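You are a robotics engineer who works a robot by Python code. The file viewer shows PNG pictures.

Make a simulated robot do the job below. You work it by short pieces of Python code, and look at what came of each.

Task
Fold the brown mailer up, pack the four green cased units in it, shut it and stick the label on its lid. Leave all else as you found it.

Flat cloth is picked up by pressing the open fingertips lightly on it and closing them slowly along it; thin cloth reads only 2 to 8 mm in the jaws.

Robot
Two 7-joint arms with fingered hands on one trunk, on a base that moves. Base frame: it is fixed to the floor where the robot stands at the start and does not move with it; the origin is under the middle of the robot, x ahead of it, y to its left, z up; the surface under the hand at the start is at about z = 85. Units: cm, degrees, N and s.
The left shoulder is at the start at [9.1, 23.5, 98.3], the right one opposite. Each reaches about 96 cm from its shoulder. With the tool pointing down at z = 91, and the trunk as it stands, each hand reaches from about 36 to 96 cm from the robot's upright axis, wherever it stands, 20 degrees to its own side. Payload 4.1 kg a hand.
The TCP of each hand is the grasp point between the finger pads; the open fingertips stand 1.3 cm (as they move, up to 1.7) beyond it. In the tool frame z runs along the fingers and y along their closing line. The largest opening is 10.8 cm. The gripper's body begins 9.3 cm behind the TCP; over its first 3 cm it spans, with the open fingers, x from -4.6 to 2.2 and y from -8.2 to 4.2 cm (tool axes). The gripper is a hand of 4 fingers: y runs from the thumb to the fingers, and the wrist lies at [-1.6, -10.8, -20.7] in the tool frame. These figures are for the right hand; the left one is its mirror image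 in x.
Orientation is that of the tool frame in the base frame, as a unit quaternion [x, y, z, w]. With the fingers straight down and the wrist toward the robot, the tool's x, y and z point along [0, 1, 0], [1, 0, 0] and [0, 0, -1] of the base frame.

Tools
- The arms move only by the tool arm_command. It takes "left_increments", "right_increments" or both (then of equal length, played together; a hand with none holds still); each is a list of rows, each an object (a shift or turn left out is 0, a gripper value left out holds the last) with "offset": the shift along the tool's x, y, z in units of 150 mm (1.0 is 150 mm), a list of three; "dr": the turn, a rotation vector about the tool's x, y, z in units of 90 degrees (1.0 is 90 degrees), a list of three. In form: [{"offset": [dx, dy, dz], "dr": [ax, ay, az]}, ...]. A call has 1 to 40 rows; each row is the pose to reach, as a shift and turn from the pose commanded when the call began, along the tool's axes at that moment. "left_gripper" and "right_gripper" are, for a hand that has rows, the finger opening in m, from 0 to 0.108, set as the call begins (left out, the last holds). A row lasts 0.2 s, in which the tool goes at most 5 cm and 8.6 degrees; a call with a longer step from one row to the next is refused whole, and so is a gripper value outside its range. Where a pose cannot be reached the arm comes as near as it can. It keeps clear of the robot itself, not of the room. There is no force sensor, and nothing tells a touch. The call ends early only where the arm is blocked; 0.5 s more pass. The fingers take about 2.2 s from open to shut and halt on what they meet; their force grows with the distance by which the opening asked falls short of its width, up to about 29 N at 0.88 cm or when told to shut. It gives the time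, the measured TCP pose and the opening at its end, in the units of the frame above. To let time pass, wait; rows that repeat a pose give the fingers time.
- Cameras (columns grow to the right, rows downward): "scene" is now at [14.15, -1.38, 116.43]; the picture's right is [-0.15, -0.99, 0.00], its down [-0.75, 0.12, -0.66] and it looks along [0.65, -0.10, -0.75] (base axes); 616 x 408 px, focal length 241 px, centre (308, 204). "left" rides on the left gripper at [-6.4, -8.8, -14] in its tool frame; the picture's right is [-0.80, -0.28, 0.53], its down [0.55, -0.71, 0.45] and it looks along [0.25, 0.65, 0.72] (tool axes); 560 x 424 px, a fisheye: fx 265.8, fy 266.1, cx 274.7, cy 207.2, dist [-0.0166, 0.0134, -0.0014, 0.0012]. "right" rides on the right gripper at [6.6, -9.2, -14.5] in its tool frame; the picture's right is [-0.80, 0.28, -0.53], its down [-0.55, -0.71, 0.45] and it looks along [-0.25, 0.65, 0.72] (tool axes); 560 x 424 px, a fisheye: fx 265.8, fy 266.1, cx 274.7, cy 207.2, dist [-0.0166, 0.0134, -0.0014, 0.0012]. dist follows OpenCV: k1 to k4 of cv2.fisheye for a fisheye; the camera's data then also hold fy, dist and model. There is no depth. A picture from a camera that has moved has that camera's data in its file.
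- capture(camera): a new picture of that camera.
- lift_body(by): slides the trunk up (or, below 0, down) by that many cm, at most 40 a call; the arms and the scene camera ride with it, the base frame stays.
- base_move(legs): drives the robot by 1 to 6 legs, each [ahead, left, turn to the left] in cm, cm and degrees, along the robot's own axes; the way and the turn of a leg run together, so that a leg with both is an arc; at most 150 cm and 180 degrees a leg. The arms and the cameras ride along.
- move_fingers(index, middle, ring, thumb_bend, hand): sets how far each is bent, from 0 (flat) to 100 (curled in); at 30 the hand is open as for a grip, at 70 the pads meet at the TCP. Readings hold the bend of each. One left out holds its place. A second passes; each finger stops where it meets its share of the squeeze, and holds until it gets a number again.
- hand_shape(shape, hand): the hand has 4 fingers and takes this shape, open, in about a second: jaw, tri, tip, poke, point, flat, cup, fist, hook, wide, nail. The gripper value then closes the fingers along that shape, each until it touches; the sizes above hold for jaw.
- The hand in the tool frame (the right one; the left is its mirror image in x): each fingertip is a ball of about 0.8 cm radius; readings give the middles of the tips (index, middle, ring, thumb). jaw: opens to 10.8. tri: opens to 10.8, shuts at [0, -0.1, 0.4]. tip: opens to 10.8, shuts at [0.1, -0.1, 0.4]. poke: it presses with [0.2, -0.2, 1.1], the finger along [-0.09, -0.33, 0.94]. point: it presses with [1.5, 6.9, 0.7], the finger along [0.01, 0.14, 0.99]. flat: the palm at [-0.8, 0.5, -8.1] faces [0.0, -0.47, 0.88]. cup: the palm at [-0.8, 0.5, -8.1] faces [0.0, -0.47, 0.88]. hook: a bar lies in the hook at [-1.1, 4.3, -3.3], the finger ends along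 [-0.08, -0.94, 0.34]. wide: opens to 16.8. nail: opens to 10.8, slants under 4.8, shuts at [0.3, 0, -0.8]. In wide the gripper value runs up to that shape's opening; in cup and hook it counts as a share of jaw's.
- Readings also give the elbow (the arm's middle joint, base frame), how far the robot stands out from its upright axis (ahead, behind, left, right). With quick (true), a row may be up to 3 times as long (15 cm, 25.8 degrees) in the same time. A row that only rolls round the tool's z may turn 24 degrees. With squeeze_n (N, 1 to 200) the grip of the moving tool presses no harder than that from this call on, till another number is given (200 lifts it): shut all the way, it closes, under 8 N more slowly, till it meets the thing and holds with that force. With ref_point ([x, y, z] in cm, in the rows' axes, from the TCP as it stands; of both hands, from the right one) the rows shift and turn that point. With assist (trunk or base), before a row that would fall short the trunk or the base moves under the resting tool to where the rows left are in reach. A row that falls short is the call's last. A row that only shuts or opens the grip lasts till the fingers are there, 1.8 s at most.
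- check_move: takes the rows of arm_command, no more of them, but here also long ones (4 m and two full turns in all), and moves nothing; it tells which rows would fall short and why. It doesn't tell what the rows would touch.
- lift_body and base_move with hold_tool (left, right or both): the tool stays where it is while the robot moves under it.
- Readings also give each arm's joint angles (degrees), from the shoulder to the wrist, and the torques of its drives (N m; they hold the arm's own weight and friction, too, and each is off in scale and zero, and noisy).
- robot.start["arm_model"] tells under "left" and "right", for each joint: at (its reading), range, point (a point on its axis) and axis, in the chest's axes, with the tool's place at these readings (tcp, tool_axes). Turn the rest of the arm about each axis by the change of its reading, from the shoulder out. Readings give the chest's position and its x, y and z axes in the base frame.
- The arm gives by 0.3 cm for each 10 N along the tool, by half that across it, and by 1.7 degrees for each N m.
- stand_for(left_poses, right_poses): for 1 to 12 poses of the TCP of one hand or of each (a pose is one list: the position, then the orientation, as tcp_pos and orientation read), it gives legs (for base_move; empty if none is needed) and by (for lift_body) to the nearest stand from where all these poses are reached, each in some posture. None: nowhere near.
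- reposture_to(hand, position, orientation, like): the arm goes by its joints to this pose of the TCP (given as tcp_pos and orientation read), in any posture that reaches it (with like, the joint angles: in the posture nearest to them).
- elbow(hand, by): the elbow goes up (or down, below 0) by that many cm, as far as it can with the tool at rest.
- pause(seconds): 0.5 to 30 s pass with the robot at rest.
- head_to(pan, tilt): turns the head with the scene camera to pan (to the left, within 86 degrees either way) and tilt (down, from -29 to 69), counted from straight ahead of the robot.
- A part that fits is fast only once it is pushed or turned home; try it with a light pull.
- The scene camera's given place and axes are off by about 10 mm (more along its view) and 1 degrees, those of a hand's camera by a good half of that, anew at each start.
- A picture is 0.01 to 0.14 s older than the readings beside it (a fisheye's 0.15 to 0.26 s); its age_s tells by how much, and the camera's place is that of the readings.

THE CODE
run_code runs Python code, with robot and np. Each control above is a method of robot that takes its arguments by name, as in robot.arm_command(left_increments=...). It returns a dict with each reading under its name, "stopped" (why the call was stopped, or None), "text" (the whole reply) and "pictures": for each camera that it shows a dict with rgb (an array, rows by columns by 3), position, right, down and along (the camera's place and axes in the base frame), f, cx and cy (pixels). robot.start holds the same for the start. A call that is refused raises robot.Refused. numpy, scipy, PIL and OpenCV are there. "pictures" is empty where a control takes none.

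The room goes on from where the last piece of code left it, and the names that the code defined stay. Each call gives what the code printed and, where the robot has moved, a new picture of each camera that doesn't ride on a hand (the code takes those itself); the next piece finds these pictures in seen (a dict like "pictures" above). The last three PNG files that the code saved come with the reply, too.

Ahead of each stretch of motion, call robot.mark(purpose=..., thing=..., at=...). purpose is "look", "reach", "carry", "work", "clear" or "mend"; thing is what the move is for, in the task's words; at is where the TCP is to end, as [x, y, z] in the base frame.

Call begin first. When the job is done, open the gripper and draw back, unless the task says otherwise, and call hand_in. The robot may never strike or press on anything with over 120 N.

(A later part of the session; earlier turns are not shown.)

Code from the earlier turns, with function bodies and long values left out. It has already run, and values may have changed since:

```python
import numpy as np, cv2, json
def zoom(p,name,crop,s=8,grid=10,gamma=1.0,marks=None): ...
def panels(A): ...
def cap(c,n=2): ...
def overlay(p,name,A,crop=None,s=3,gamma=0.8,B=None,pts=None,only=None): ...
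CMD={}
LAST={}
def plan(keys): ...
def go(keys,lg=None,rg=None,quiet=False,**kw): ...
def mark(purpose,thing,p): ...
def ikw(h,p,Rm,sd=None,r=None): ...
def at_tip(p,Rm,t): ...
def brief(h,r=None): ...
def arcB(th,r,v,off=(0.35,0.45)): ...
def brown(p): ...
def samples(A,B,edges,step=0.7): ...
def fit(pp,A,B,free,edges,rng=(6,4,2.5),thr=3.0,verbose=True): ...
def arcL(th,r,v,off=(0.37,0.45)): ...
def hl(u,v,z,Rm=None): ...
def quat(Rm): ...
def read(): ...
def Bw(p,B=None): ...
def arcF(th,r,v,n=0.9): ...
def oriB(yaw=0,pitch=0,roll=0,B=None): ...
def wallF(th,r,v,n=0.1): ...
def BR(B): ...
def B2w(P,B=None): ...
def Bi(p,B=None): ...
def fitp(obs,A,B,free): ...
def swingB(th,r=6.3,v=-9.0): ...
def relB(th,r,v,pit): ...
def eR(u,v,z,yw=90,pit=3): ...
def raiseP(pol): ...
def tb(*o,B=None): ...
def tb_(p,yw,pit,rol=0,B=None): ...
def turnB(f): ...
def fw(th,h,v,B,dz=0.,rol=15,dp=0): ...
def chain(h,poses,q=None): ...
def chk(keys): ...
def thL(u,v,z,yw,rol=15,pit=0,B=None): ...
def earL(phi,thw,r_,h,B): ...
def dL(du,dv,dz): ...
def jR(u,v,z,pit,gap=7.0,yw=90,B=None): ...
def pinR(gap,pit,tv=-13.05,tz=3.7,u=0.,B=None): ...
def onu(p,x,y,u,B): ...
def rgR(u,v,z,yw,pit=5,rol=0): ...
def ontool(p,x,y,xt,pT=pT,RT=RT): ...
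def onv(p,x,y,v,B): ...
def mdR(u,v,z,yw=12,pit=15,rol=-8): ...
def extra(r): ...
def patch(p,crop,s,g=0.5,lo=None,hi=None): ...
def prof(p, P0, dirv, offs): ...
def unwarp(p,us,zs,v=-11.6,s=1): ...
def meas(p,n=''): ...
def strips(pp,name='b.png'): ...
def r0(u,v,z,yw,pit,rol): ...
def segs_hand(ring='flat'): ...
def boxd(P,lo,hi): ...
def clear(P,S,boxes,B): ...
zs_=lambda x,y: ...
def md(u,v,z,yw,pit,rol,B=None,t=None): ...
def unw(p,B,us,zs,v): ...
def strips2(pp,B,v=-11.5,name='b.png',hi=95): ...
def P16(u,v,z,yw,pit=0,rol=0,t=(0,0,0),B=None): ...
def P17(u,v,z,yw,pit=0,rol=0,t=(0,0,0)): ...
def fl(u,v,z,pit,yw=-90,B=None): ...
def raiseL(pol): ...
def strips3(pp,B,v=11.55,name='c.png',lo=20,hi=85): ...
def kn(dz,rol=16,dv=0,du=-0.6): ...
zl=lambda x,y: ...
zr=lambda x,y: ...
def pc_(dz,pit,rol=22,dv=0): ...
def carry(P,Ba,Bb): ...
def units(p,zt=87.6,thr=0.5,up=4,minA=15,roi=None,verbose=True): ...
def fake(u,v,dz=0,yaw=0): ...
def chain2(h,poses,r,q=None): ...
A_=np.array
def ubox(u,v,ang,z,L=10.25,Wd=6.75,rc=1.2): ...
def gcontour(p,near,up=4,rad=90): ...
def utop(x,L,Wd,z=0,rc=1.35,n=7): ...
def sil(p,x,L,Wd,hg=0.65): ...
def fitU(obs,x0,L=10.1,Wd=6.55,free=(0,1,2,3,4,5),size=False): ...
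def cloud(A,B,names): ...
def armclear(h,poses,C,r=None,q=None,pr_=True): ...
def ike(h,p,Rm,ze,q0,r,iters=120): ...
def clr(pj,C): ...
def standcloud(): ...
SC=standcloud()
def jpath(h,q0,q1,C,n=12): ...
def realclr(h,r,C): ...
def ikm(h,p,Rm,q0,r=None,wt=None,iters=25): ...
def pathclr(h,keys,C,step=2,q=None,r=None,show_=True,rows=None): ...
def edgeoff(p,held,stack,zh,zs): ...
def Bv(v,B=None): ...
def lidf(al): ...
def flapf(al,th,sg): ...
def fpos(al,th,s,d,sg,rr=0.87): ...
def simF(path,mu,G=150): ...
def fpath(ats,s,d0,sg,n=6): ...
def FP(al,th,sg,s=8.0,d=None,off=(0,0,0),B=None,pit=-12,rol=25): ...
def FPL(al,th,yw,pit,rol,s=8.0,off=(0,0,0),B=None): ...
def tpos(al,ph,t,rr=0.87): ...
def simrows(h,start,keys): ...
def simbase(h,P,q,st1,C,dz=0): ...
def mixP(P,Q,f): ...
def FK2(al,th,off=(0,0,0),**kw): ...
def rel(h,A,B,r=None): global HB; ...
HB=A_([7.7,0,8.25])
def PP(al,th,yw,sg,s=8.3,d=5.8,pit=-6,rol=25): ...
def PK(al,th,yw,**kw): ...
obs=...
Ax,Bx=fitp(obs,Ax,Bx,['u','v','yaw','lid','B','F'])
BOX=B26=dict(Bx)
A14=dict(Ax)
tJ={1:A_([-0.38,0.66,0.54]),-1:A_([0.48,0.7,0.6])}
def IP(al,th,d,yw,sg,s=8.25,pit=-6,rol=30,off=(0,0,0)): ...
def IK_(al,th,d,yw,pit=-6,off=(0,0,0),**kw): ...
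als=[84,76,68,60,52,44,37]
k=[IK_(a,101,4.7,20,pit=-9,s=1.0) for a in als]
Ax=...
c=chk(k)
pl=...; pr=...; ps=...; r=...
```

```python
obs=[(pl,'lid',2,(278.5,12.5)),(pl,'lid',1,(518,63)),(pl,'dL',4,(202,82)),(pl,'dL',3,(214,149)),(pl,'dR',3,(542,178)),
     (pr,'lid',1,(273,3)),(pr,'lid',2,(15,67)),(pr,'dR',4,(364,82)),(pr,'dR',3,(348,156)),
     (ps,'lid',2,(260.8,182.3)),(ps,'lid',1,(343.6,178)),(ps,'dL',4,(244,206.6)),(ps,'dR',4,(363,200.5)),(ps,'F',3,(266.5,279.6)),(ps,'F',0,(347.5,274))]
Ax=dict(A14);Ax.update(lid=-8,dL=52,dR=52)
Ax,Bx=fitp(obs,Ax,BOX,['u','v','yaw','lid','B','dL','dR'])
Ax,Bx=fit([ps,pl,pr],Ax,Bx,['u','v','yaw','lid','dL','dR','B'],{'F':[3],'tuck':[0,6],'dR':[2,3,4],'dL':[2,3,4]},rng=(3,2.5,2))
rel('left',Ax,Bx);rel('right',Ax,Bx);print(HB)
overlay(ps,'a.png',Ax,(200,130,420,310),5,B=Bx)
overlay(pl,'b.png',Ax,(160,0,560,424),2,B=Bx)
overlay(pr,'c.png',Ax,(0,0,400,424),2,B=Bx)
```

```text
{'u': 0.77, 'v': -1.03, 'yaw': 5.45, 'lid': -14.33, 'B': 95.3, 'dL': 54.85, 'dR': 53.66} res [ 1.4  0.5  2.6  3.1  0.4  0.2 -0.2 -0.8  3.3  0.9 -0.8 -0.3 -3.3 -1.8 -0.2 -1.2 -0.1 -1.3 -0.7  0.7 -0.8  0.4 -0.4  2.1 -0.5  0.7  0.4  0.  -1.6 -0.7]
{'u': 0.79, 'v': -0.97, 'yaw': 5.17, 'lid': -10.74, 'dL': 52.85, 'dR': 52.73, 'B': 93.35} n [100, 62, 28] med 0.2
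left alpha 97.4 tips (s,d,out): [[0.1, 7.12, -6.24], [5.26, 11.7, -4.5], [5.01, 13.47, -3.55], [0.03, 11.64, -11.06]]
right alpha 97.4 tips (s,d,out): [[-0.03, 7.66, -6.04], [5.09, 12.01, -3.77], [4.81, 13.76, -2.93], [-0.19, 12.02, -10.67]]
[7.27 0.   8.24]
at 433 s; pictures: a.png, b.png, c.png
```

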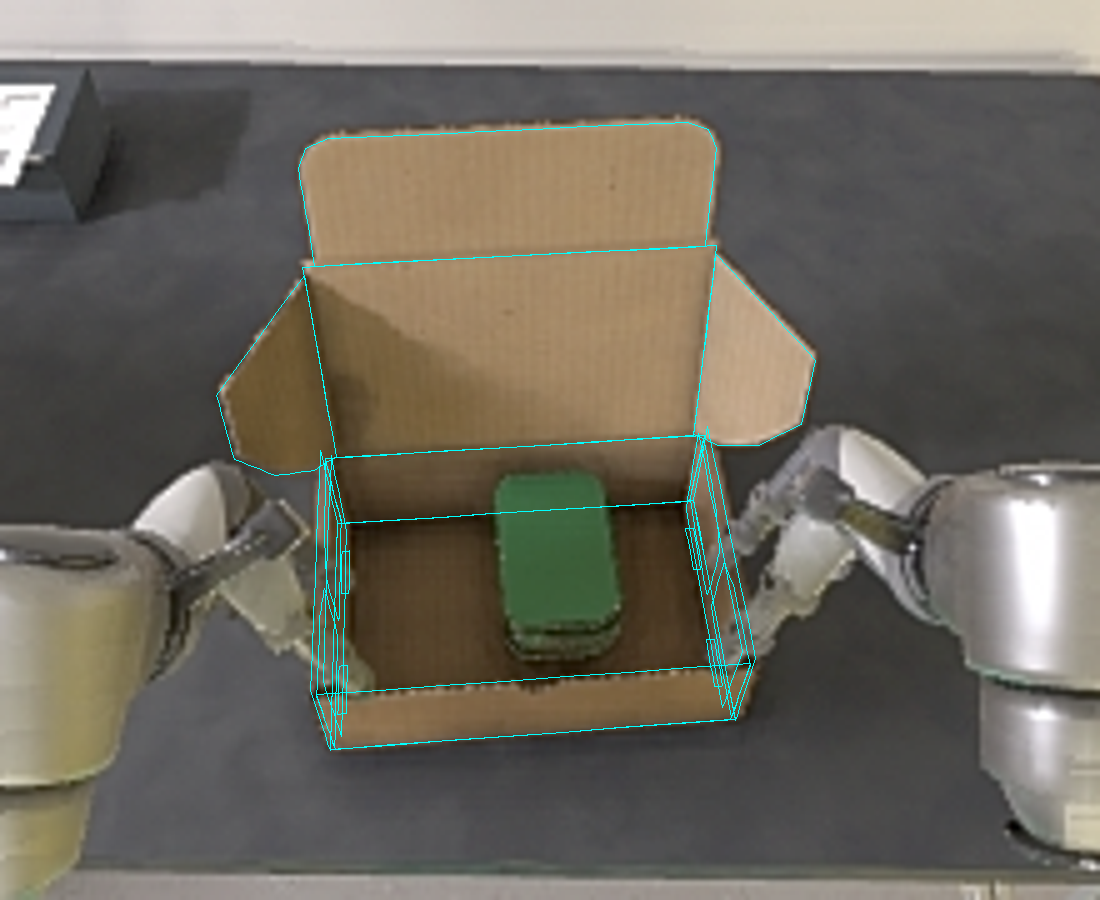

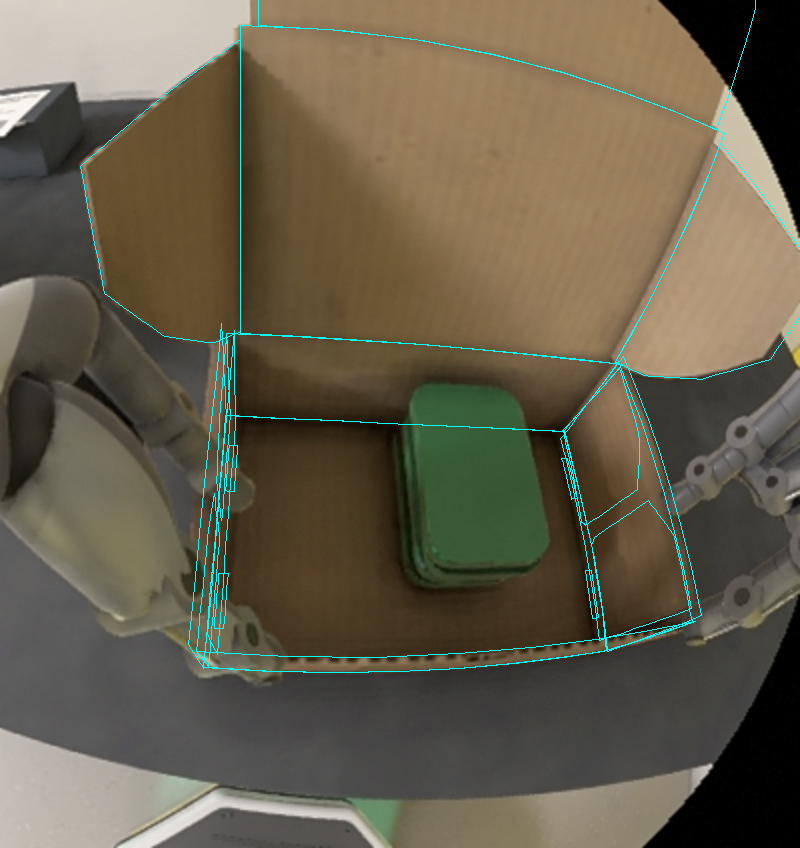

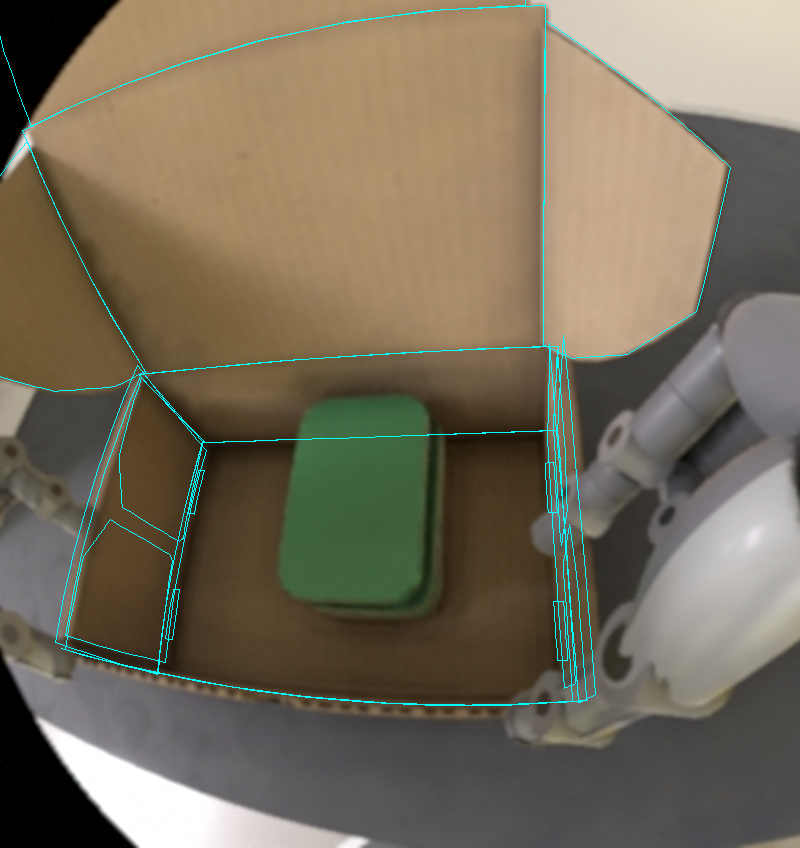

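```python
BOX=B27=dict(Bx);A15=dict(Ax);A15['tuck']=0
def handcaps(h,ib,tb,ix=0.6):
    sx=1 if h=='right' else -1;I=lambda ys:np.interp(ib,[30,40,48,58,70],ys);T=lambda ys:np.interp(tb,[30,44,57,70],ys)
    tip=(ix,I([6.1,4.8,3.65,2.3,0.8]),0.45);dip=(ix+.1,I([6.4,5.15,4.2,3.2,2.1]),-1.2);pip=(0.8,I([6.3,5.3,4.6,4.0,3.45]),-3.8)
    tt=(T([-.7,-.4,-.2,.1]),T([-6.2,-4.3,-2.3,-.95]),0.28);ip=(-.3,T([-6.3,-5,-3.6,-2.5]),-1.5);mp=(0,T([-5.8,-5.4,-5,-4.5]),-4.4)
    S=[('itip',tip,tip,.7),('ishaft',dip,pip,.9),('ishaft',pip,(.9,3.2,-8.6),1.0),('ttip',tt,tt,.7),('tshaft',ip,mp,1.0),('tshaft',mp,(.5,-3.5,-9),1.6)]
    for x in (-1,-2.8): S+=[('curl',(x,3.2,-8.6),(x,1.2,-4.3),.95),('curl',(x,1.2,-4.3),(x,-1.4,-4.8),.9)]
    for x in (0.5,-2.9): S+=[('palm',(x,2.5,-9.6),(x,-6.3,-12.5),1.9)]
    S+=[('wrist',(-1,-7,-14),(-1.6,-10.8,-20.7),4.5),('cam',(6.6,-9.2,-14.5),(6.6,-9.2,-14.5),2.4),('cam',(6.6,-9.2,-15.5),(2,-9.5,-19),1.2)]
    return [(n,A_(a)*[sx,1,1],A_(b)*[sx,1,1],r_) for n,a,b,r_ in S]
def dense(A,B,names,res=0.5):
    P=panels(A);out=[]
    for n in names:
        V=P[n];e1=V[1]-V[0];e1/=np.linalg.norm(e1);nn=np.cross(e1,V[2]-V[1]);nn/=np.linalg.norm(nn);e2=np.cross(nn,e1)
        Q=np.c_[(V-V[0])@e1,(V-V[0])@e2].astype(np.float32)
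        g=np.stack(np.meshgrid(np.arange(Q[:,0].min(),Q[:,0].max(),res),np.arange(Q[:,1].min(),Q[:,1].max(),res)),-1).reshape(-1,2)
        g=A_([x for x in g if cv2.pointPolygonTest(Q,(float(x[0]),float(x[1])),False)>=0])
        out.append(V[0]+g[:,:1]*e1+g[:,1:]*e2)
        for i in range(len(V)): out.append(np.linspace(V[i],V[(i+1)%len(V)],int(np.linalg.norm(V[i]-V[(i+1)%len(V)])/res)+2))
    return Bw(np.vstack(out),B)
from scipy.spatial import cKDTree
ALLP=['F','B','lid','tuck','dL','dR','SL','SR','IL','IR']
def hclr(h,P,tree,ib,tb):
    o={}
    for n,a,b,rad in handcaps(h,ib,tb):
        X=P[0]+np.linspace(a,b,8)@P[1].T;dd=min(tree.query(X)[0].min()-0.13,X[:,2].min()-85.3)-rad;o[n]=round(min(o.get(n,99),dd),1)
    return o
def pathh(h,rows,tree,ib,tb):
    O=[hclr(h,P,tree,ib,tb) for P in rows];return {k:(min(o[k] for o in O),int(np.argmin([o[k] for o in O]))) for k in O[0]}
def ST(al,th,ph,B_=None):
    a=dict(A15);a['B']=B_ or a['B'];a.update(lid=180-al-a['B'],dL=th,dR=th,tuck=ph);return a
T0=cKDTree(dense(A15,BOX,ALLP))
def TP(al,ph,pit,v=-3,t=6.4,off=(0,0,0),rol=8): return P16(*(tpos(al,ph,t,rr=0)+[0,v,0]+A_(off)),0,pit,rol,t=A_([0.2,-0.2,0.4]),B=BOX)
tT1={1:A_([0.3,-3.05,0.28]),-1:A_([-0.3,-3.05,0.28])}
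def F1(al,th,sg,s=9.6,d=None,yw=13,pit=0,rol=35,off=(0,0,0)):
    d=4.5-0.7*(th-53)/44 if d is None else d
    return P16(*(fpos(al,th,s,d,sg,rr=0.7)+A_(off)*[1,sg,1]),-sg*yw,pit,-sg*rol,t=tT1[sg],B=BOX)
for al,th,pit in [(97,53,0),(96,75,0),(94,96,0),(70,96,12),(50,96,22),(35,96,30)]:
    P=F1(al,th,-1,pit=pit);tr_=cKDTree(dense(ST(al,th,57),BOX,ALLP));ti=Bi(P[0]+P[1]@A_([0.6,2.1,0.45]),BOX)-HB;es,n=lidf(al)
    print(al,th,hclr('right',P,tr_,60,52),'index s,d,v',np.round([ti@es,ti@n,ti[1]],1))
```

```text
97 53 {'itip': np.float64(1.2), 'ishaft': np.float64(2.1), 'ttip': np.float64(-0.1), 'tshaft': np.float64(0.0), 'curl': np.float64(3.4), 'palm': np.float64(6.3), 'wrist': np.float64(7.6), 'cam': np.float64(8.8)} index s,d,v [ 10.6  -1.6 -12.3]
96 75 {'itip': np.float64(0.1), 'ishaft': np.float64(0.9), 'ttip': np.float64(-0.1), 'tshaft': np.float64(0.5), 'curl': np.float64(2.9), 'palm': np.float64(4.9), 'wrist': np.float64(7.5), 'cam': np.float64(8.0)} index s,d,v [ 10.5  -0.9 -10.8]
94 96 {'itip': np.float64(0.1), 'ishaft': np.float64(0.9), 'ttip': np.float64(-0.1), 'tshaft': np.float64(0.9), 'curl': np.float64(1.5), 'palm': np.float64(3.8), 'wrist': np.float64(6.1), 'cam': np.float64(7.0)} index s,d,v [10.3 -0.9 -9.4]
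70 96 {'itip': np.float64(0.1), 'ishaft': np.float64(1.2), 'ttip': np.float64(-0.1), 'tshaft': np.float64(0.9), 'curl': np.float64(1.9), 'palm': np.float64(4.1), 'wrist': np.float64(6.5), 'cam': np.float64(7.1)} index s,d,v [ 9.4 -1.  -9.4]
50 96 {'itip': np.float64(0.0), 'ishaft': np.float64(1.3), 'ttip': np.float64(-0.1), 'tshaft': np.float64(1.0), 'curl': np.float64(2.2), 'palm': np.float64(4.6), 'wrist': np.float64(7.0), 'cam': np.float64(7.7)} index s,d,v [ 8.6 -0.9 -9.5]
35 96 {'itip': np.float64(-0.1), 'ishaft': np.float64(1.3), 'ttip': np.float64(-0.1), 'tshaft': np.float64(1.0), 'curl': np.float64(2.4), 'palm': np.float64(5.0), 'wrist': np.float64(7.3), 'cam': np.float64(8.2)} index s,d,v [ 8.  -0.8 -9.6]
at 433 s; pictures: none, as the robot has not moved
```

```python
def sh(P,v): return (P[0]+Bv(v),P[1])
cL,cR_=CMD['left'],CMD['right']
preL=F1(97,53,1,off=(1.2,3.0,0.3));preR=F1(97,53,-1,off=(1.2,3.0,0.3))
Pt0=TP(97.4,0,-4)
k1=[{'L':sh(cL,[-0.5,3.5,2.5]),'R':sh(cR_,[-1.5,-1,4]),'s':2.5},
    {'L':mixP(sh(cL,[0,10,6]),preL,0.25),'R':mixP(sh(cR_,[-3,2,16]),Pt0,0.15)},
    {'L':mixP(sh(cL,[4,12,7]),preL,0.65),'R':sh(mixP(cR_,Pt0,0.8),[-1.5,0,8])},
    {'L':preL,'R':sh(Pt0,[1.1,0,3.6]),'s':2.5},
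    {'R':sh(Pt0,[0.9,0,0.6]),'s':1.6},{'R':sh(Pt0,[0.1,0,0]),'s':1}]
rows=plan(k1)
print(pathh('left',rows['left'],T0,64,33));print(pathh('right',rows['right'][:-1],T0,68,34))
print(pathclr('left',k1,SC,step=50));w,qR=pathclr('right',k1,SC,step=4);print(chk(k1))
TB=[(97,8,10),(96,22,26),(95,42,45),(94,66,61),(93,88,72),(93,108,78)]
k2=[{'R':TP(a,f,p_),'s':1.0,'a':6} for a,f,p_ in TB]
pathclr('right',None,SC,step=1,q=qR,rows=[x['R'] for x in k2])
for (a,f,p_),x in zip(TB,k2): print(a,f,hclr('right',x['R'],cKDTree(dense(ST(a,53,f),BOX,ALLP)),70,70))
print(chk(k1+k2))
```

```text
{'itip': (np.float64(1.6), 0), 'ishaft': (np.float64(1.1), 0), 'ttip': (np.float64(2.1), 12), 'tshaft': (np.float64(2.5), 12), 'curl': (np.float64(3.6), 0), 'palm': (np.float64(2.7), 0), 'wrist': (np.float64(9.6), 0), 'cam': (np.float64(12.6), 12)}
{'itip': (np.float64(1.3), 14), 'ishaft': (np.float64(1.7), 0), 'ttip': (np.float64(3.4), 0), 'tshaft': (np.float64(3.9), 14), 'curl': (np.float64(2.9), 14), 'palm': (np.float64(2.7), 0), 'wrist': (np.float64(10.1), 14), 'cam': (np.float64(14.0), 0)}
[-4. 11. 97.] [ 39.  59. -89. 136.  -1. -72. 141.] e0.0 elb [-21.  51. 121.] fore,elb,wr,cam,hand [22.1 20.2 21.3 29.2 15.9]
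[  9.  16. 104.] [ 58.  73. -91. 118.  17. -17. 111.] e0.0 elb [-20.  55. 134.] fore,elb,wr,cam,hand [ 9.8 20.6  7.  17.5 10.2]
(array([ 9.8, 20.2,  7. , 17.5,  7.6]), array([ 57.72,  73.29, -91.27, 117.75,  16.91, -17.5 , 111.43]))
[ -2. -13.  97.] [ 35.  58. -78. 133.   7. -64. 123.] e0.0 elb [-23. -54. 120.] fore,elb,wr,cam,hand [58.2 78.  54.6 49.3 47.8]
[ -2. -11. 109.] [ 49.  59. -74. 143.  24. -78. 123.] e2.7 elb [-18. -53. 126.] fore,elb,wr,cam,hand [57.5 76.2 53.8 49.1 46.3]
[  5.  -6. 117.] [ 70.  53. -69. 136.  48. -82. 106.] e0.0 elb [-10. -47. 134.] fore,elb,wr,cam,hand [53.4 70.2 49.2 44.6 41.1]
[ 12.  -3. 119.] [ 78.  45. -72. 119.  55. -79.  90.] e0.0 elb [ -6. -41. 137.] fore,elb,wr,cam,hand [48.9 65.2 44.9 40.  38.4]
[ 11.  -3. 115.] [ 75.  45. -74. 120.  50. -78.  92.] e0.0 elb [ -6. -42. 135.] fore,elb,wr,cam,hand [47.3 64.7 43.5 38.5 37.9]
OK
[ 10.  -3. 115.] [ 71.  46. -78. 128.  28. -81.  99.] e0.0 elb [ -7. -43. 132.] fore,elb,wr,cam,hand [47.7 65.2 43.9 38.9 37.9]
[  8.  -4. 115.] [ 65.  45. -85. 133.   2. -87. 104.] e0.0 elb [ -9. -44. 128.] fore,elb,wr,cam,hand [48.5 65.2 44.5 39.7 38. ]
[  6.  -4. 114.] [ 58.  42. -95. 130. -30. -92. 108.] e0.0 elb [-10. -43. 123.] fore,elb,wr,cam,hand [49.3 65.  45.4 40.5 38.2]
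[  4.  -4. 112.] [  53.   39. -102.  121.  -54.  -95.  112.] e0.0 elb [-12. -42. 119.] fore,elb,wr,cam,hand [48.9 64.6 45.3 40.1 38.4]
[  2.  -4. 109.] [  50.   36. -105.  110.  -67.  -99.  117.] e0.0 elb [-13. -41. 117.] fore,elb,wr,cam,hand [47.7 63.9 44.6 39.  38.6]
[  3.  -4. 107.] [  48.   33. -107.  102.  -73. -100.  122.] e0.0 elb [-14. -40. 115.] fore,elb,wr,cam,hand [46.5 63.2 43.7 37.9 38.6]
97 8 {'itip': np.float64(0.2), 'ishaft': np.float64(1.1), 'ttip': np.float64(-0.0), 'tshaft': np.float64(1.4), 'curl': np.float64(2.1), 'palm': np.float64(6.5), 'wrist': np.float64(9.9), 'cam': np.float64(14.5)}
96 22 {'itip': np.float64(0.2), 'ishaft': np.float64(1.1), 'ttip': np.float64(-0.0), 'tshaft': np.float64(1.5), 'curl': np.float64(2.1), 'palm': np.float64(6.5), 'wrist': np.float64(9.9), 'cam': np.float64(14.5)}
95 42 {'itip': np.float64(0.2), 'ishaft': np.float64(1.1), 'ttip': np.float64(-0.0), 'tshaft': np.float64(1.4), 'curl': np.float64(2.1), 'palm': np.float64(6.5), 'wrist': np.float64(9.9), 'cam': np.float64(14.5)}
94 66 {'itip': np.float64(0.2), 'ishaft': np.float64(1.3), 'ttip': np.float64(-0.1), 'tshaft': np.float64(1.2), 'curl': np.float64(2.1), 'palm': np.float64(6.5), 'wrist': np.float64(9.8), 'cam': np.float64(14.4)}
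93 88 {'itip': np.float64(0.2), 'ishaft': np.float64(1.6), 'ttip': np.float64(-0.1), 'tshaft': np.float64(0.9), 'curl': np.float64(2.2), 'palm': np.float64(6.7), 'wrist': np.float64(9.7), 'cam': np.float64(11.7)}
93 108 {'itip': np.float64(0.1), 'ishaft': np.float64(1.8), 'ttip': np.float64(-0.2), 'tshaft': np.float64(0.7), 'curl': np.float64(2.3), 'palm': np.float64(6.9), 'wrist': np.float64(6.3), 'cam': np.float64(8.1)}
OK
at 433 s; pictures: scene
```

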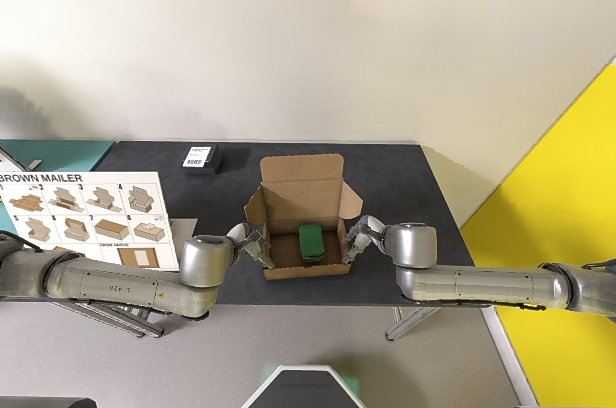

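```python
k1[1]['R']=mixP(sh(cR_,[-1.5,5,15]),Pt0,0.15)
rows=plan(k1);print(pathh('right',rows['right'][:-1],T0,68,34));c=chk(k1);print(c)
if c=='OK':
    mark('reach','tuck flap of the lid',Pt0[0])
    r=go(k1,quiet=True,squeeze_n=20);brief('left');brief('right');print(r['left_bend'],r['right_bend'],r['time_s'])
    ps=cap('scene',2);pl=cap('left',2);pr=cap('right',2)
    overlay(ps,'a.png',A15,(180,90,440,310),4,B=BOX)
    overlay(pl,'b.png',A15,(160,0,560,424),2,B=BOX)
    overlay(pr,'c.png',A15,(0,0,560,424),2,B=BOX)
```

```text
{'itip': (np.float64(1.3), 13), 'ishaft': (np.float64(1.7), 0), 'ttip': (np.float64(3.4), 0), 'tshaft': (np.float64(3.9), 13), 'curl': (np.float64(2.9), 13), 'palm': (np.float64(2.7), 0), 'wrist': (np.float64(10.1), 13), 'cam': (np.float64(14.0), 0)}
OK
left err [ 0.07 -0.25  0.18] ang 0.28 idx [  9.56  15.29 104.3 ] th [  3.28  17.31 103.97] ft [-0.4, 0.88, 0.62] [0.75, -5.61, 0.23] tq [16.94, 10.59, 8.88, 1.58, -0.73, 0.29, 0.01]
right err [-0.09 -0.19 -0.07] ang 0.23 idx [ 11.28  -2.89 114.82] th [  5.59  -4.66 115.21] ft [0.53, 0.07, 0.39] [-0.71, -5.77, 0.24] tq [21.17, 5.49, 9.87, 1.64, -1.34, 0.26, -0.13]
[64.0, 100.0, 100.0, 33.0] [70.0, 100.0, 100.0, 34.0] 437.2
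at 437 s; pictures: scene, a.png, b.png, c.png
```

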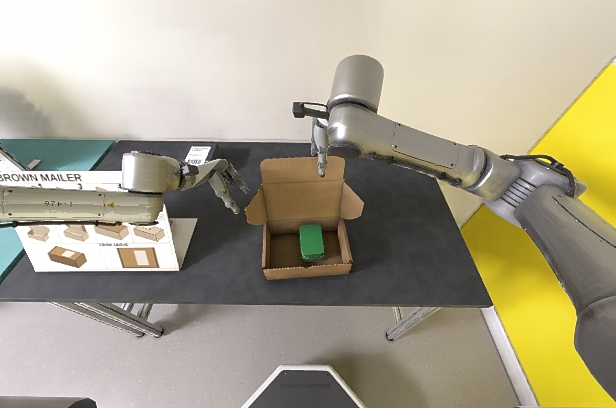

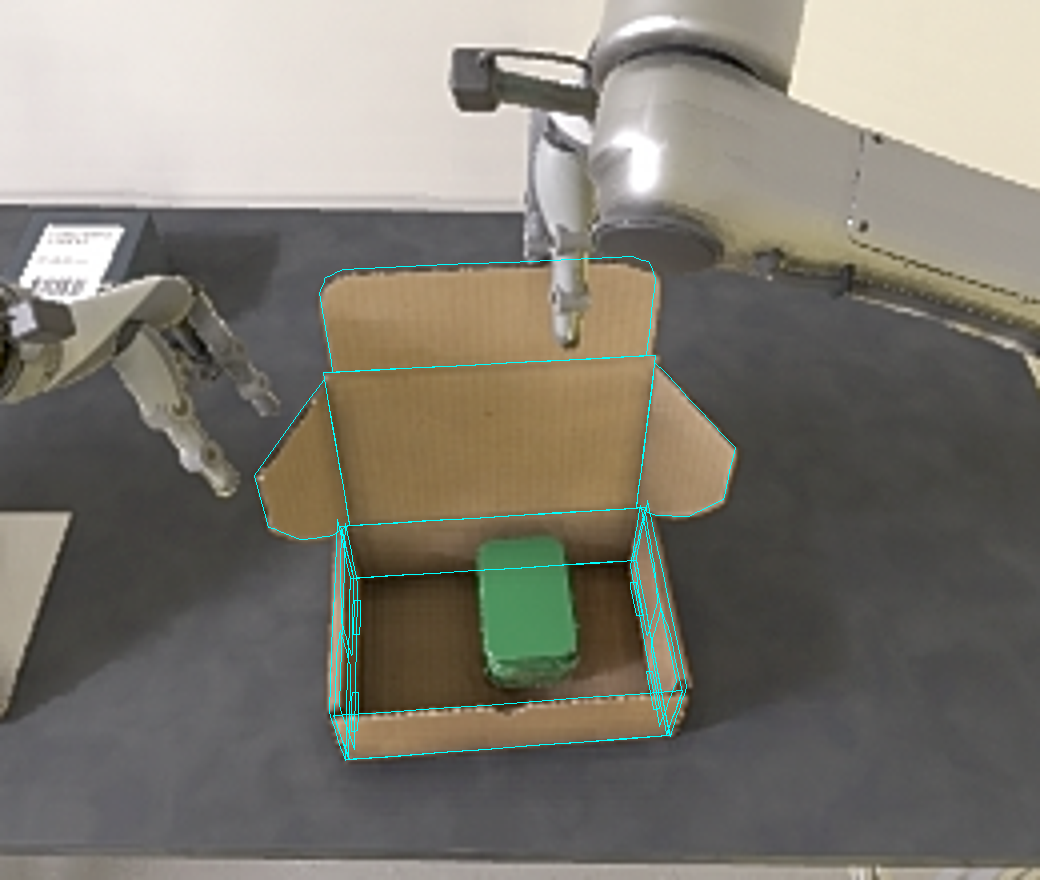

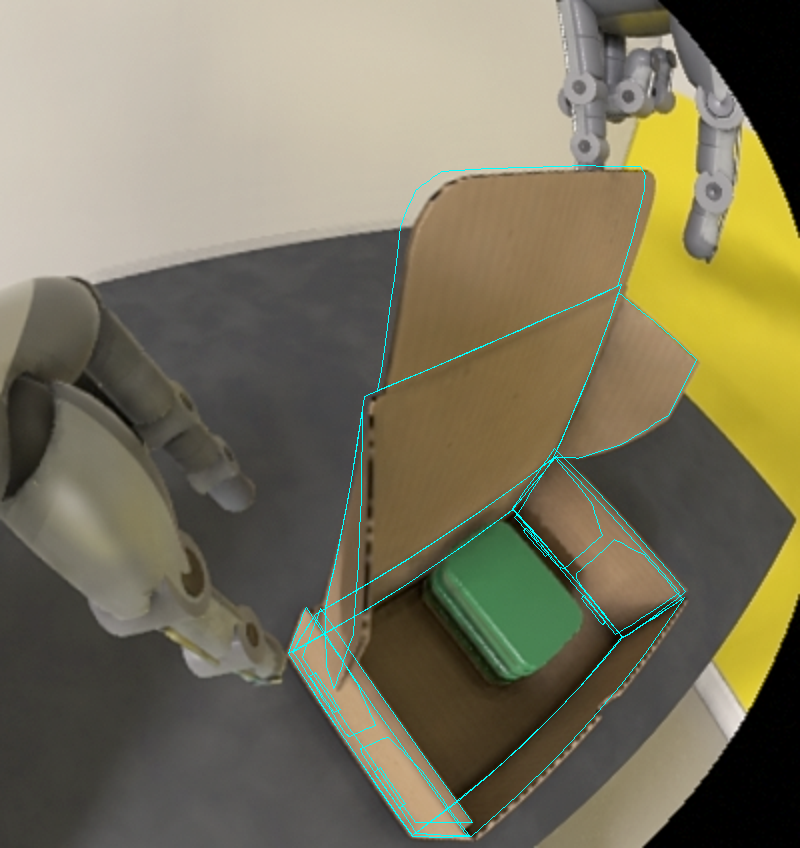

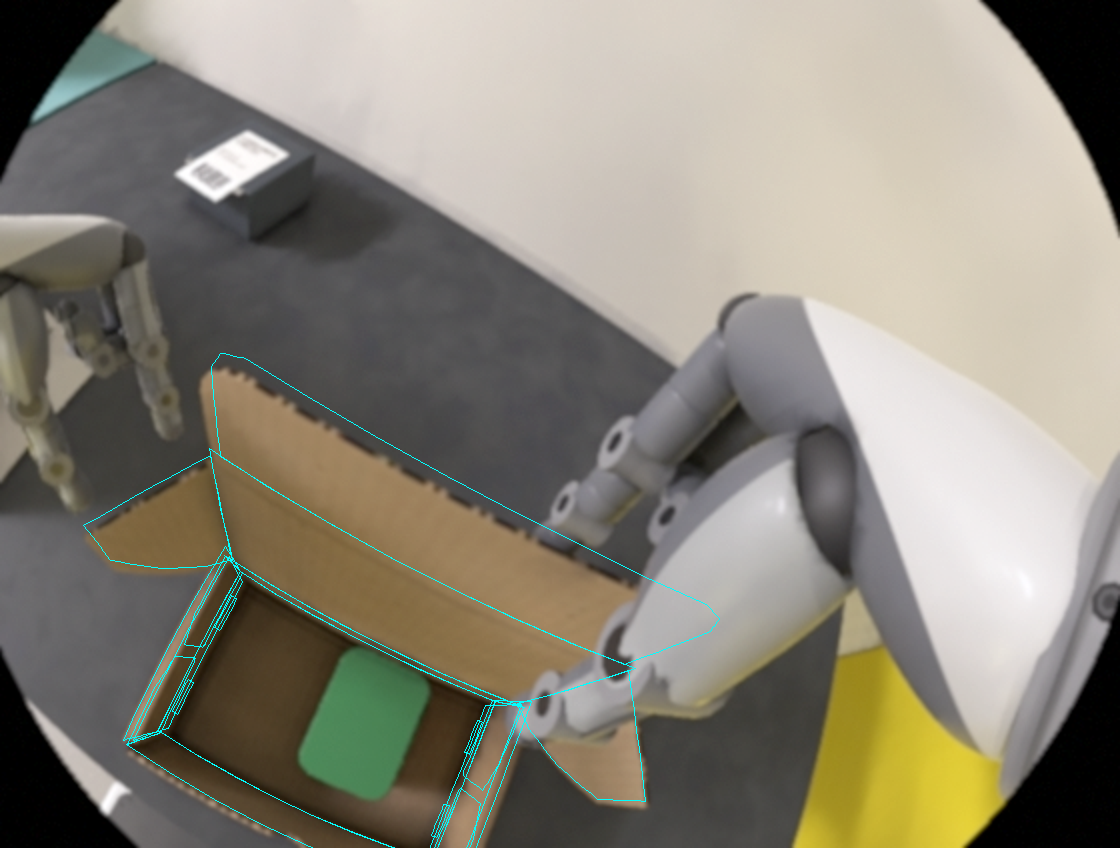

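```python
r=robot.move_fingers(index=80,thumb_bend=80,hand='right')
r=robot.move_fingers(index=60,thumb_bend=52,hand='left');LAST['r']=r
print(r['left_fingertips'],r['right_fingertips'],r['left_bend'],r['right_bend'],r['right_finger_gap'])
pl=cap('left',1);pl=cap('left',2);pr=cap('right',2)
zoom(pl,'b.png',(380,0,560,160),5,gamma=0.8)
zoom(pr,'c.png',(200,180,380,380),5,gamma=0.8)
```

```text
[[-0.69, 1.3, 0.72], [0.86, -0.31, -6.28], [2.69, -0.47, -7.15], [0.34, -3.26, 0.38]] [[0.88, 1.99, 0.84], [-0.93, -0.18, -6.4], [-2.71, -0.42, -7.19], [0.41, 0.37, -0.33]] [60.0, 100.0, 100.0, 55.0] [54.0, 100.0, 100.0, 74.0] 0.5
at 440 s; pictures: scene, b.png, c.png
```

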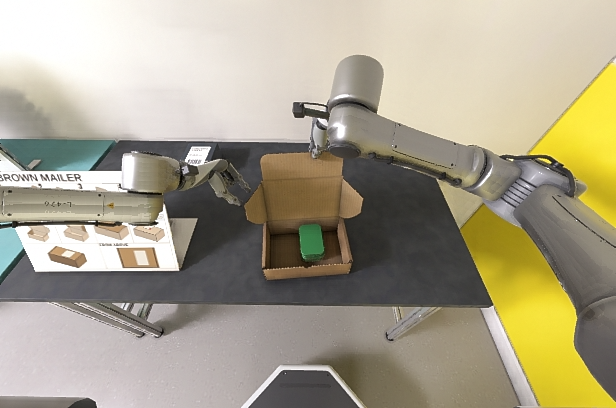

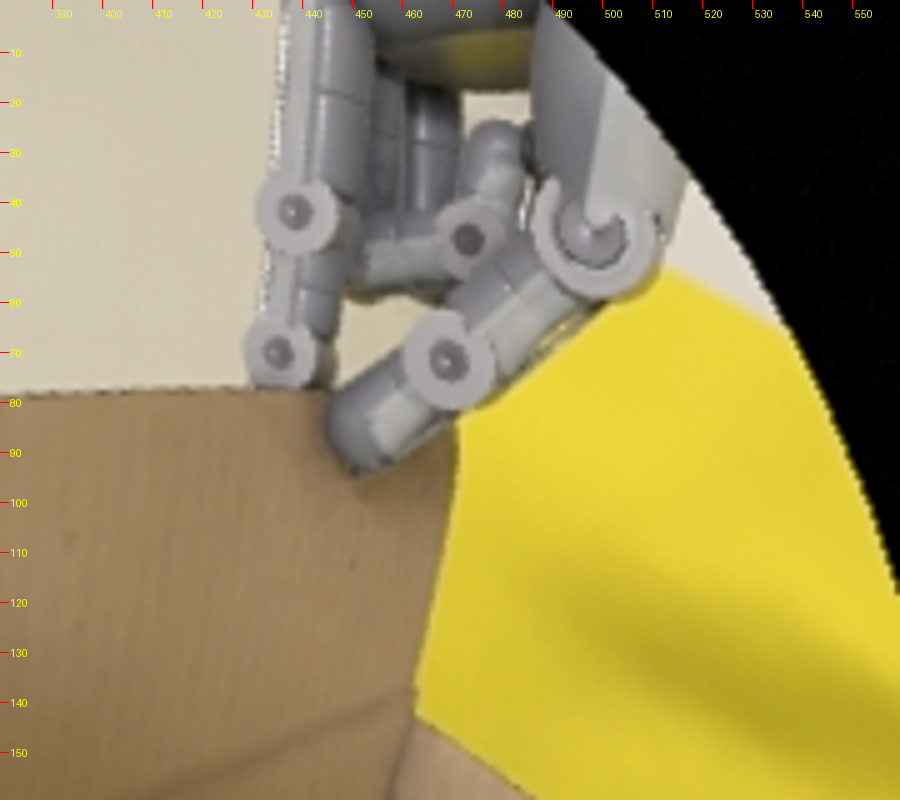

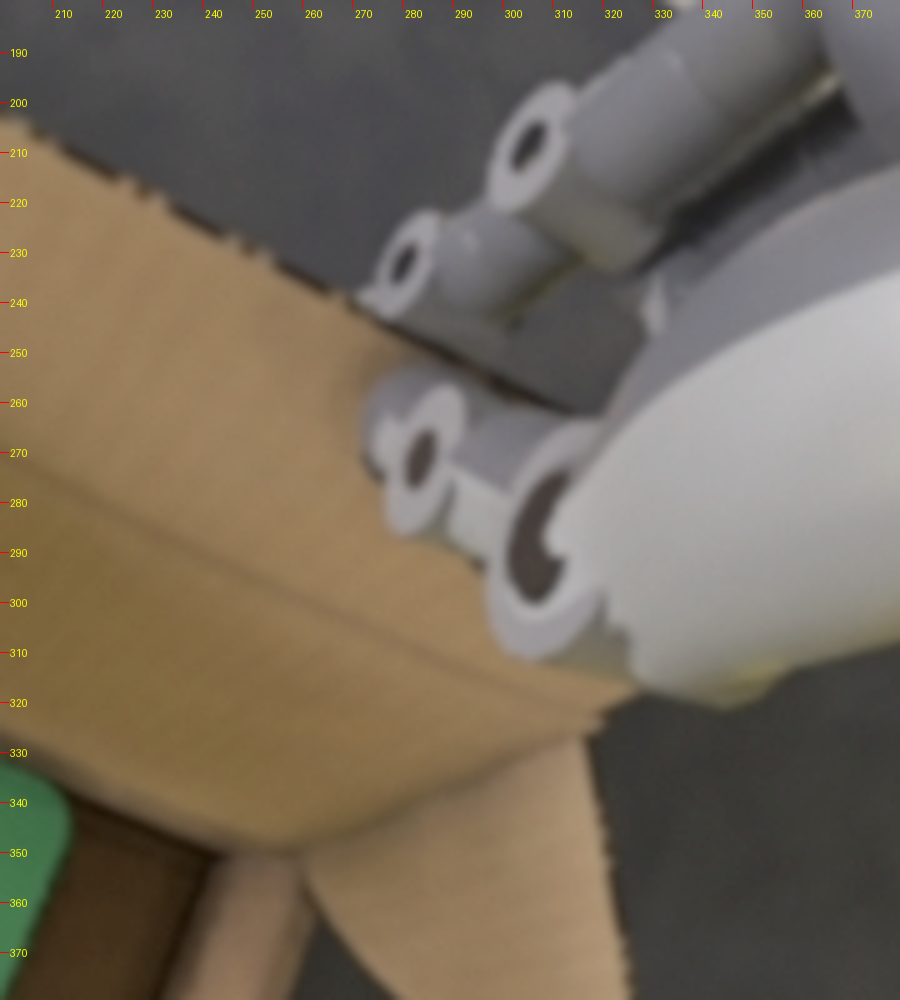

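```python
r=robot.move_fingers(index=80,thumb_bend=69,hand='right');LAST['r']=r
print(r['left_fingertips'],r['right_fingertips'],r['left_bend'],r['right_bend'],r['right_finger_gap'])
pl=cap('left',1);pl=cap('left',2);pr=cap('right',2);ps=cap('scene',2)
zoom(pl,'b.png',(380,0,560,160),5,gamma=0.8)
zoom(pr,'c.png',(200,180,380,380),5,gamma=0.8)
overlay(pl,'a.png',A15,(160,0,560,424),2,B=BOX)
```

```text
[[-0.9, 2.79, 0.87], [0.86, -0.31, -6.28], [2.69, -0.47, -7.15], [0.34, -3.26, 0.38]] [[1.08, 2.63, 0.86], [-0.93, -0.18, -6.4], [-2.71, -0.42, -7.19], [0.0, -0.96, 0.27]] [51.0, 100.0, 100.0, 53.0] [52.0, 100.0, 100.0, 69.0] 2.25
at 441 s; pictures: scene, b.png, c.png, a.png
```

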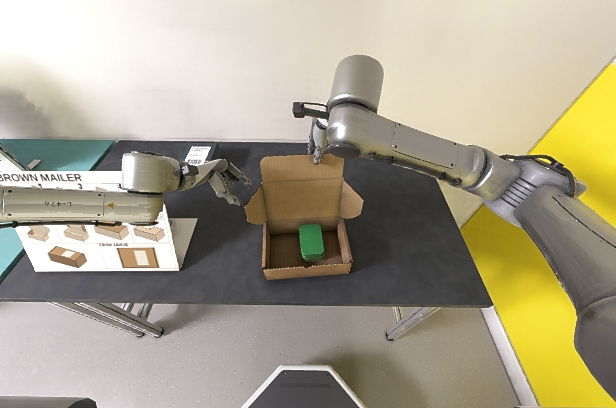

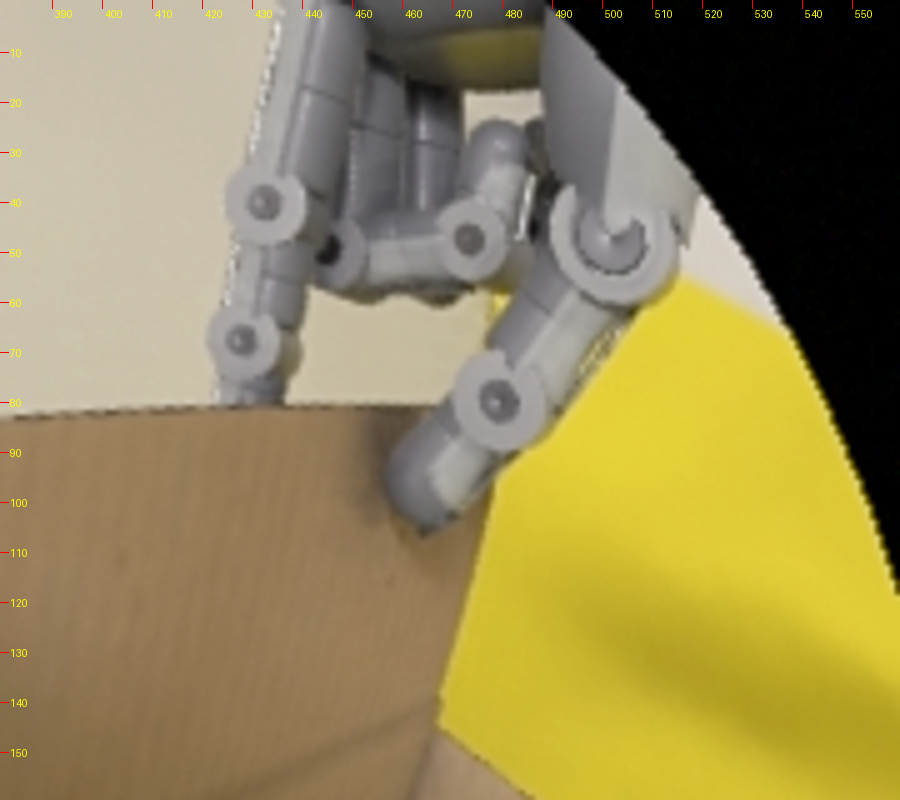

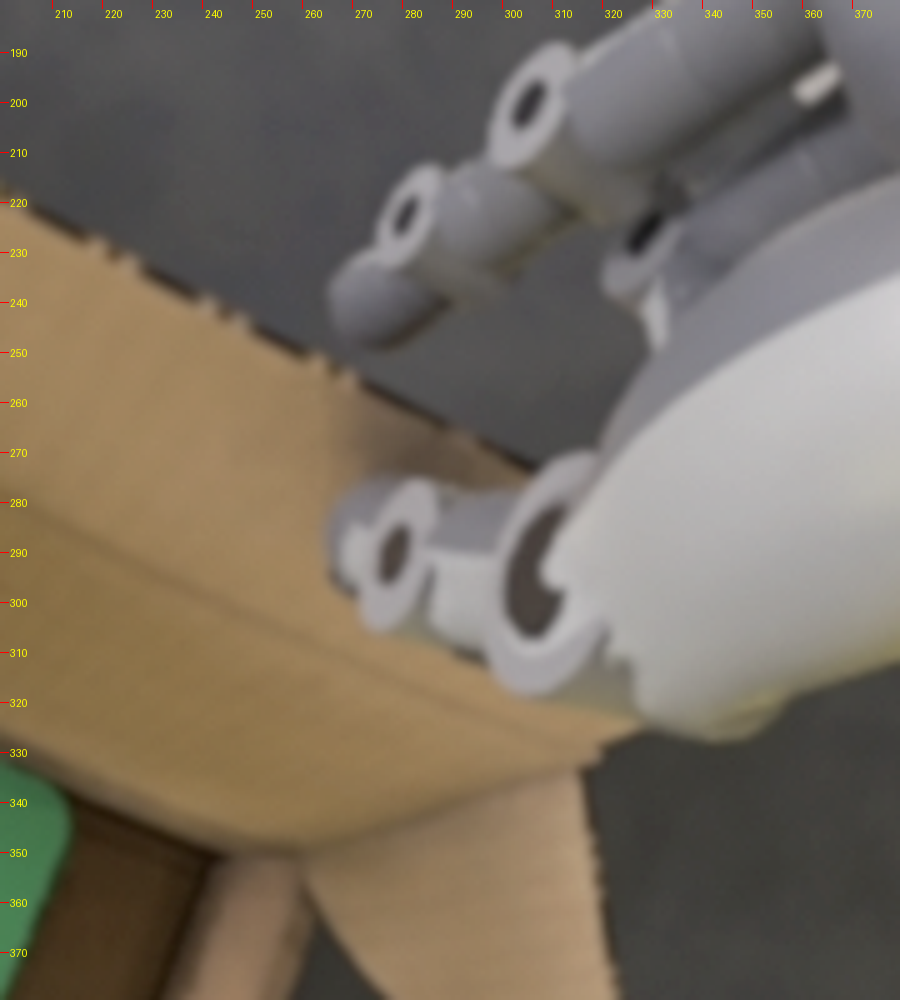

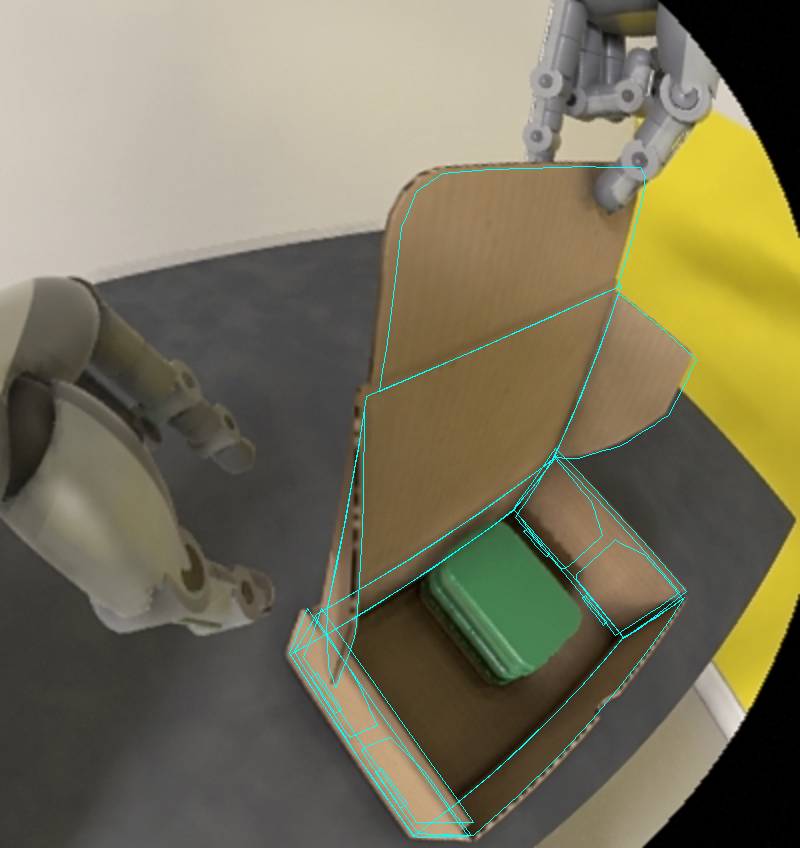

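```python
print(r['left_shape'],r['right_shape'])
r=go([{'L':CMD['left']}],lg=3.7,quiet=True)
print(r['text'][:200]);print(r['left_shape'],r['left_fingertips'],r['left_bend'],r['left_finger_gap'],r['right_fingertips'],r['right_bend'],r['time_s'])
```

```text
fingers fingers
time_s: 441.8
left_tcp_pos: [50.49, 10.76, 104.43]
left_orientation: [0.759, 0.577, -0.24, 0.183]
left_finger_gap: 3.67
left_shape: tip
left_bend: [56.0, 93.0, 95.0, 57.0]
left_fingertips: [[-0.05, 2.
tip [[-0.05, 2.62, 0.35], [0.88, -0.4, -5.13], [2.68, -0.75, -5.96], [0.19, -2.61, 0.38]] [56.0, 93.0, 95.0, 57.0] 3.67 [[1.08, 2.63, 0.86], [-0.93, -0.18, -6.4], [-2.71, -0.42, -7.19], [0.0, -0.96, 0.27]] [52.0, 100.0, 100.0, 69.0] 441.8
at 442 s; pictures: scene
```

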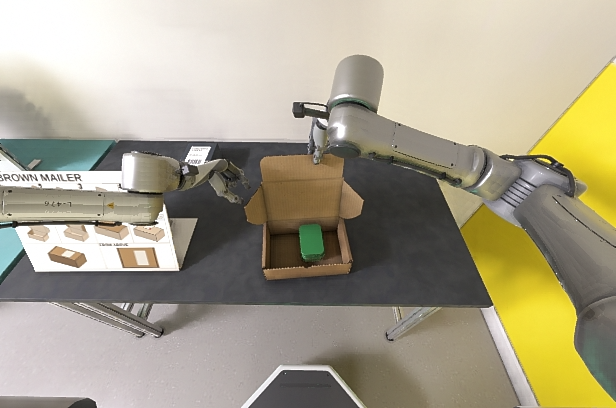

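```python
r=go([{'R':CMD['right']}],rg=0,squeeze_n=15,quiet=True)
print(r['right_shape'],r['right_fingertips'],r['right_bend'],r['right_finger_gap'],r['time_s']);brief('right')
pl=cap('left',1);pl=cap('left',2);pr=cap('right',2);ps=cap('scene',2)
zoom(pl,'b.png',(380,0,560,160),5,gamma=0.8)
zoom(pr,'c.png',(200,180,380,380),5,gamma=0.8)
overlay(pl,'a.png',A15,(160,0,560,424),2,B=BOX)
```

```text
tip [[0.18, 0.62, 0.57], [-0.88, -0.37, -5.11], [-2.61, -0.79, -6.03], [0.12, -0.91, 0.4]] [66.0, 93.0, 95.0, 71.0] 0.0 442.5
right err [-0.09 -0.17 -0.05] ang 0.34 idx [ 11.83  -3.15 114.58] th [ 10.33  -3.37 114.85] ft [0.18, 0.62, 0.57] [0.12, -0.91, 0.4] tq [21.46, 5.1, 9.71, 1.38, -1.15, 0.1, -0.16]
at 442 s; pictures: scene, b.png, c.png, a.png
```

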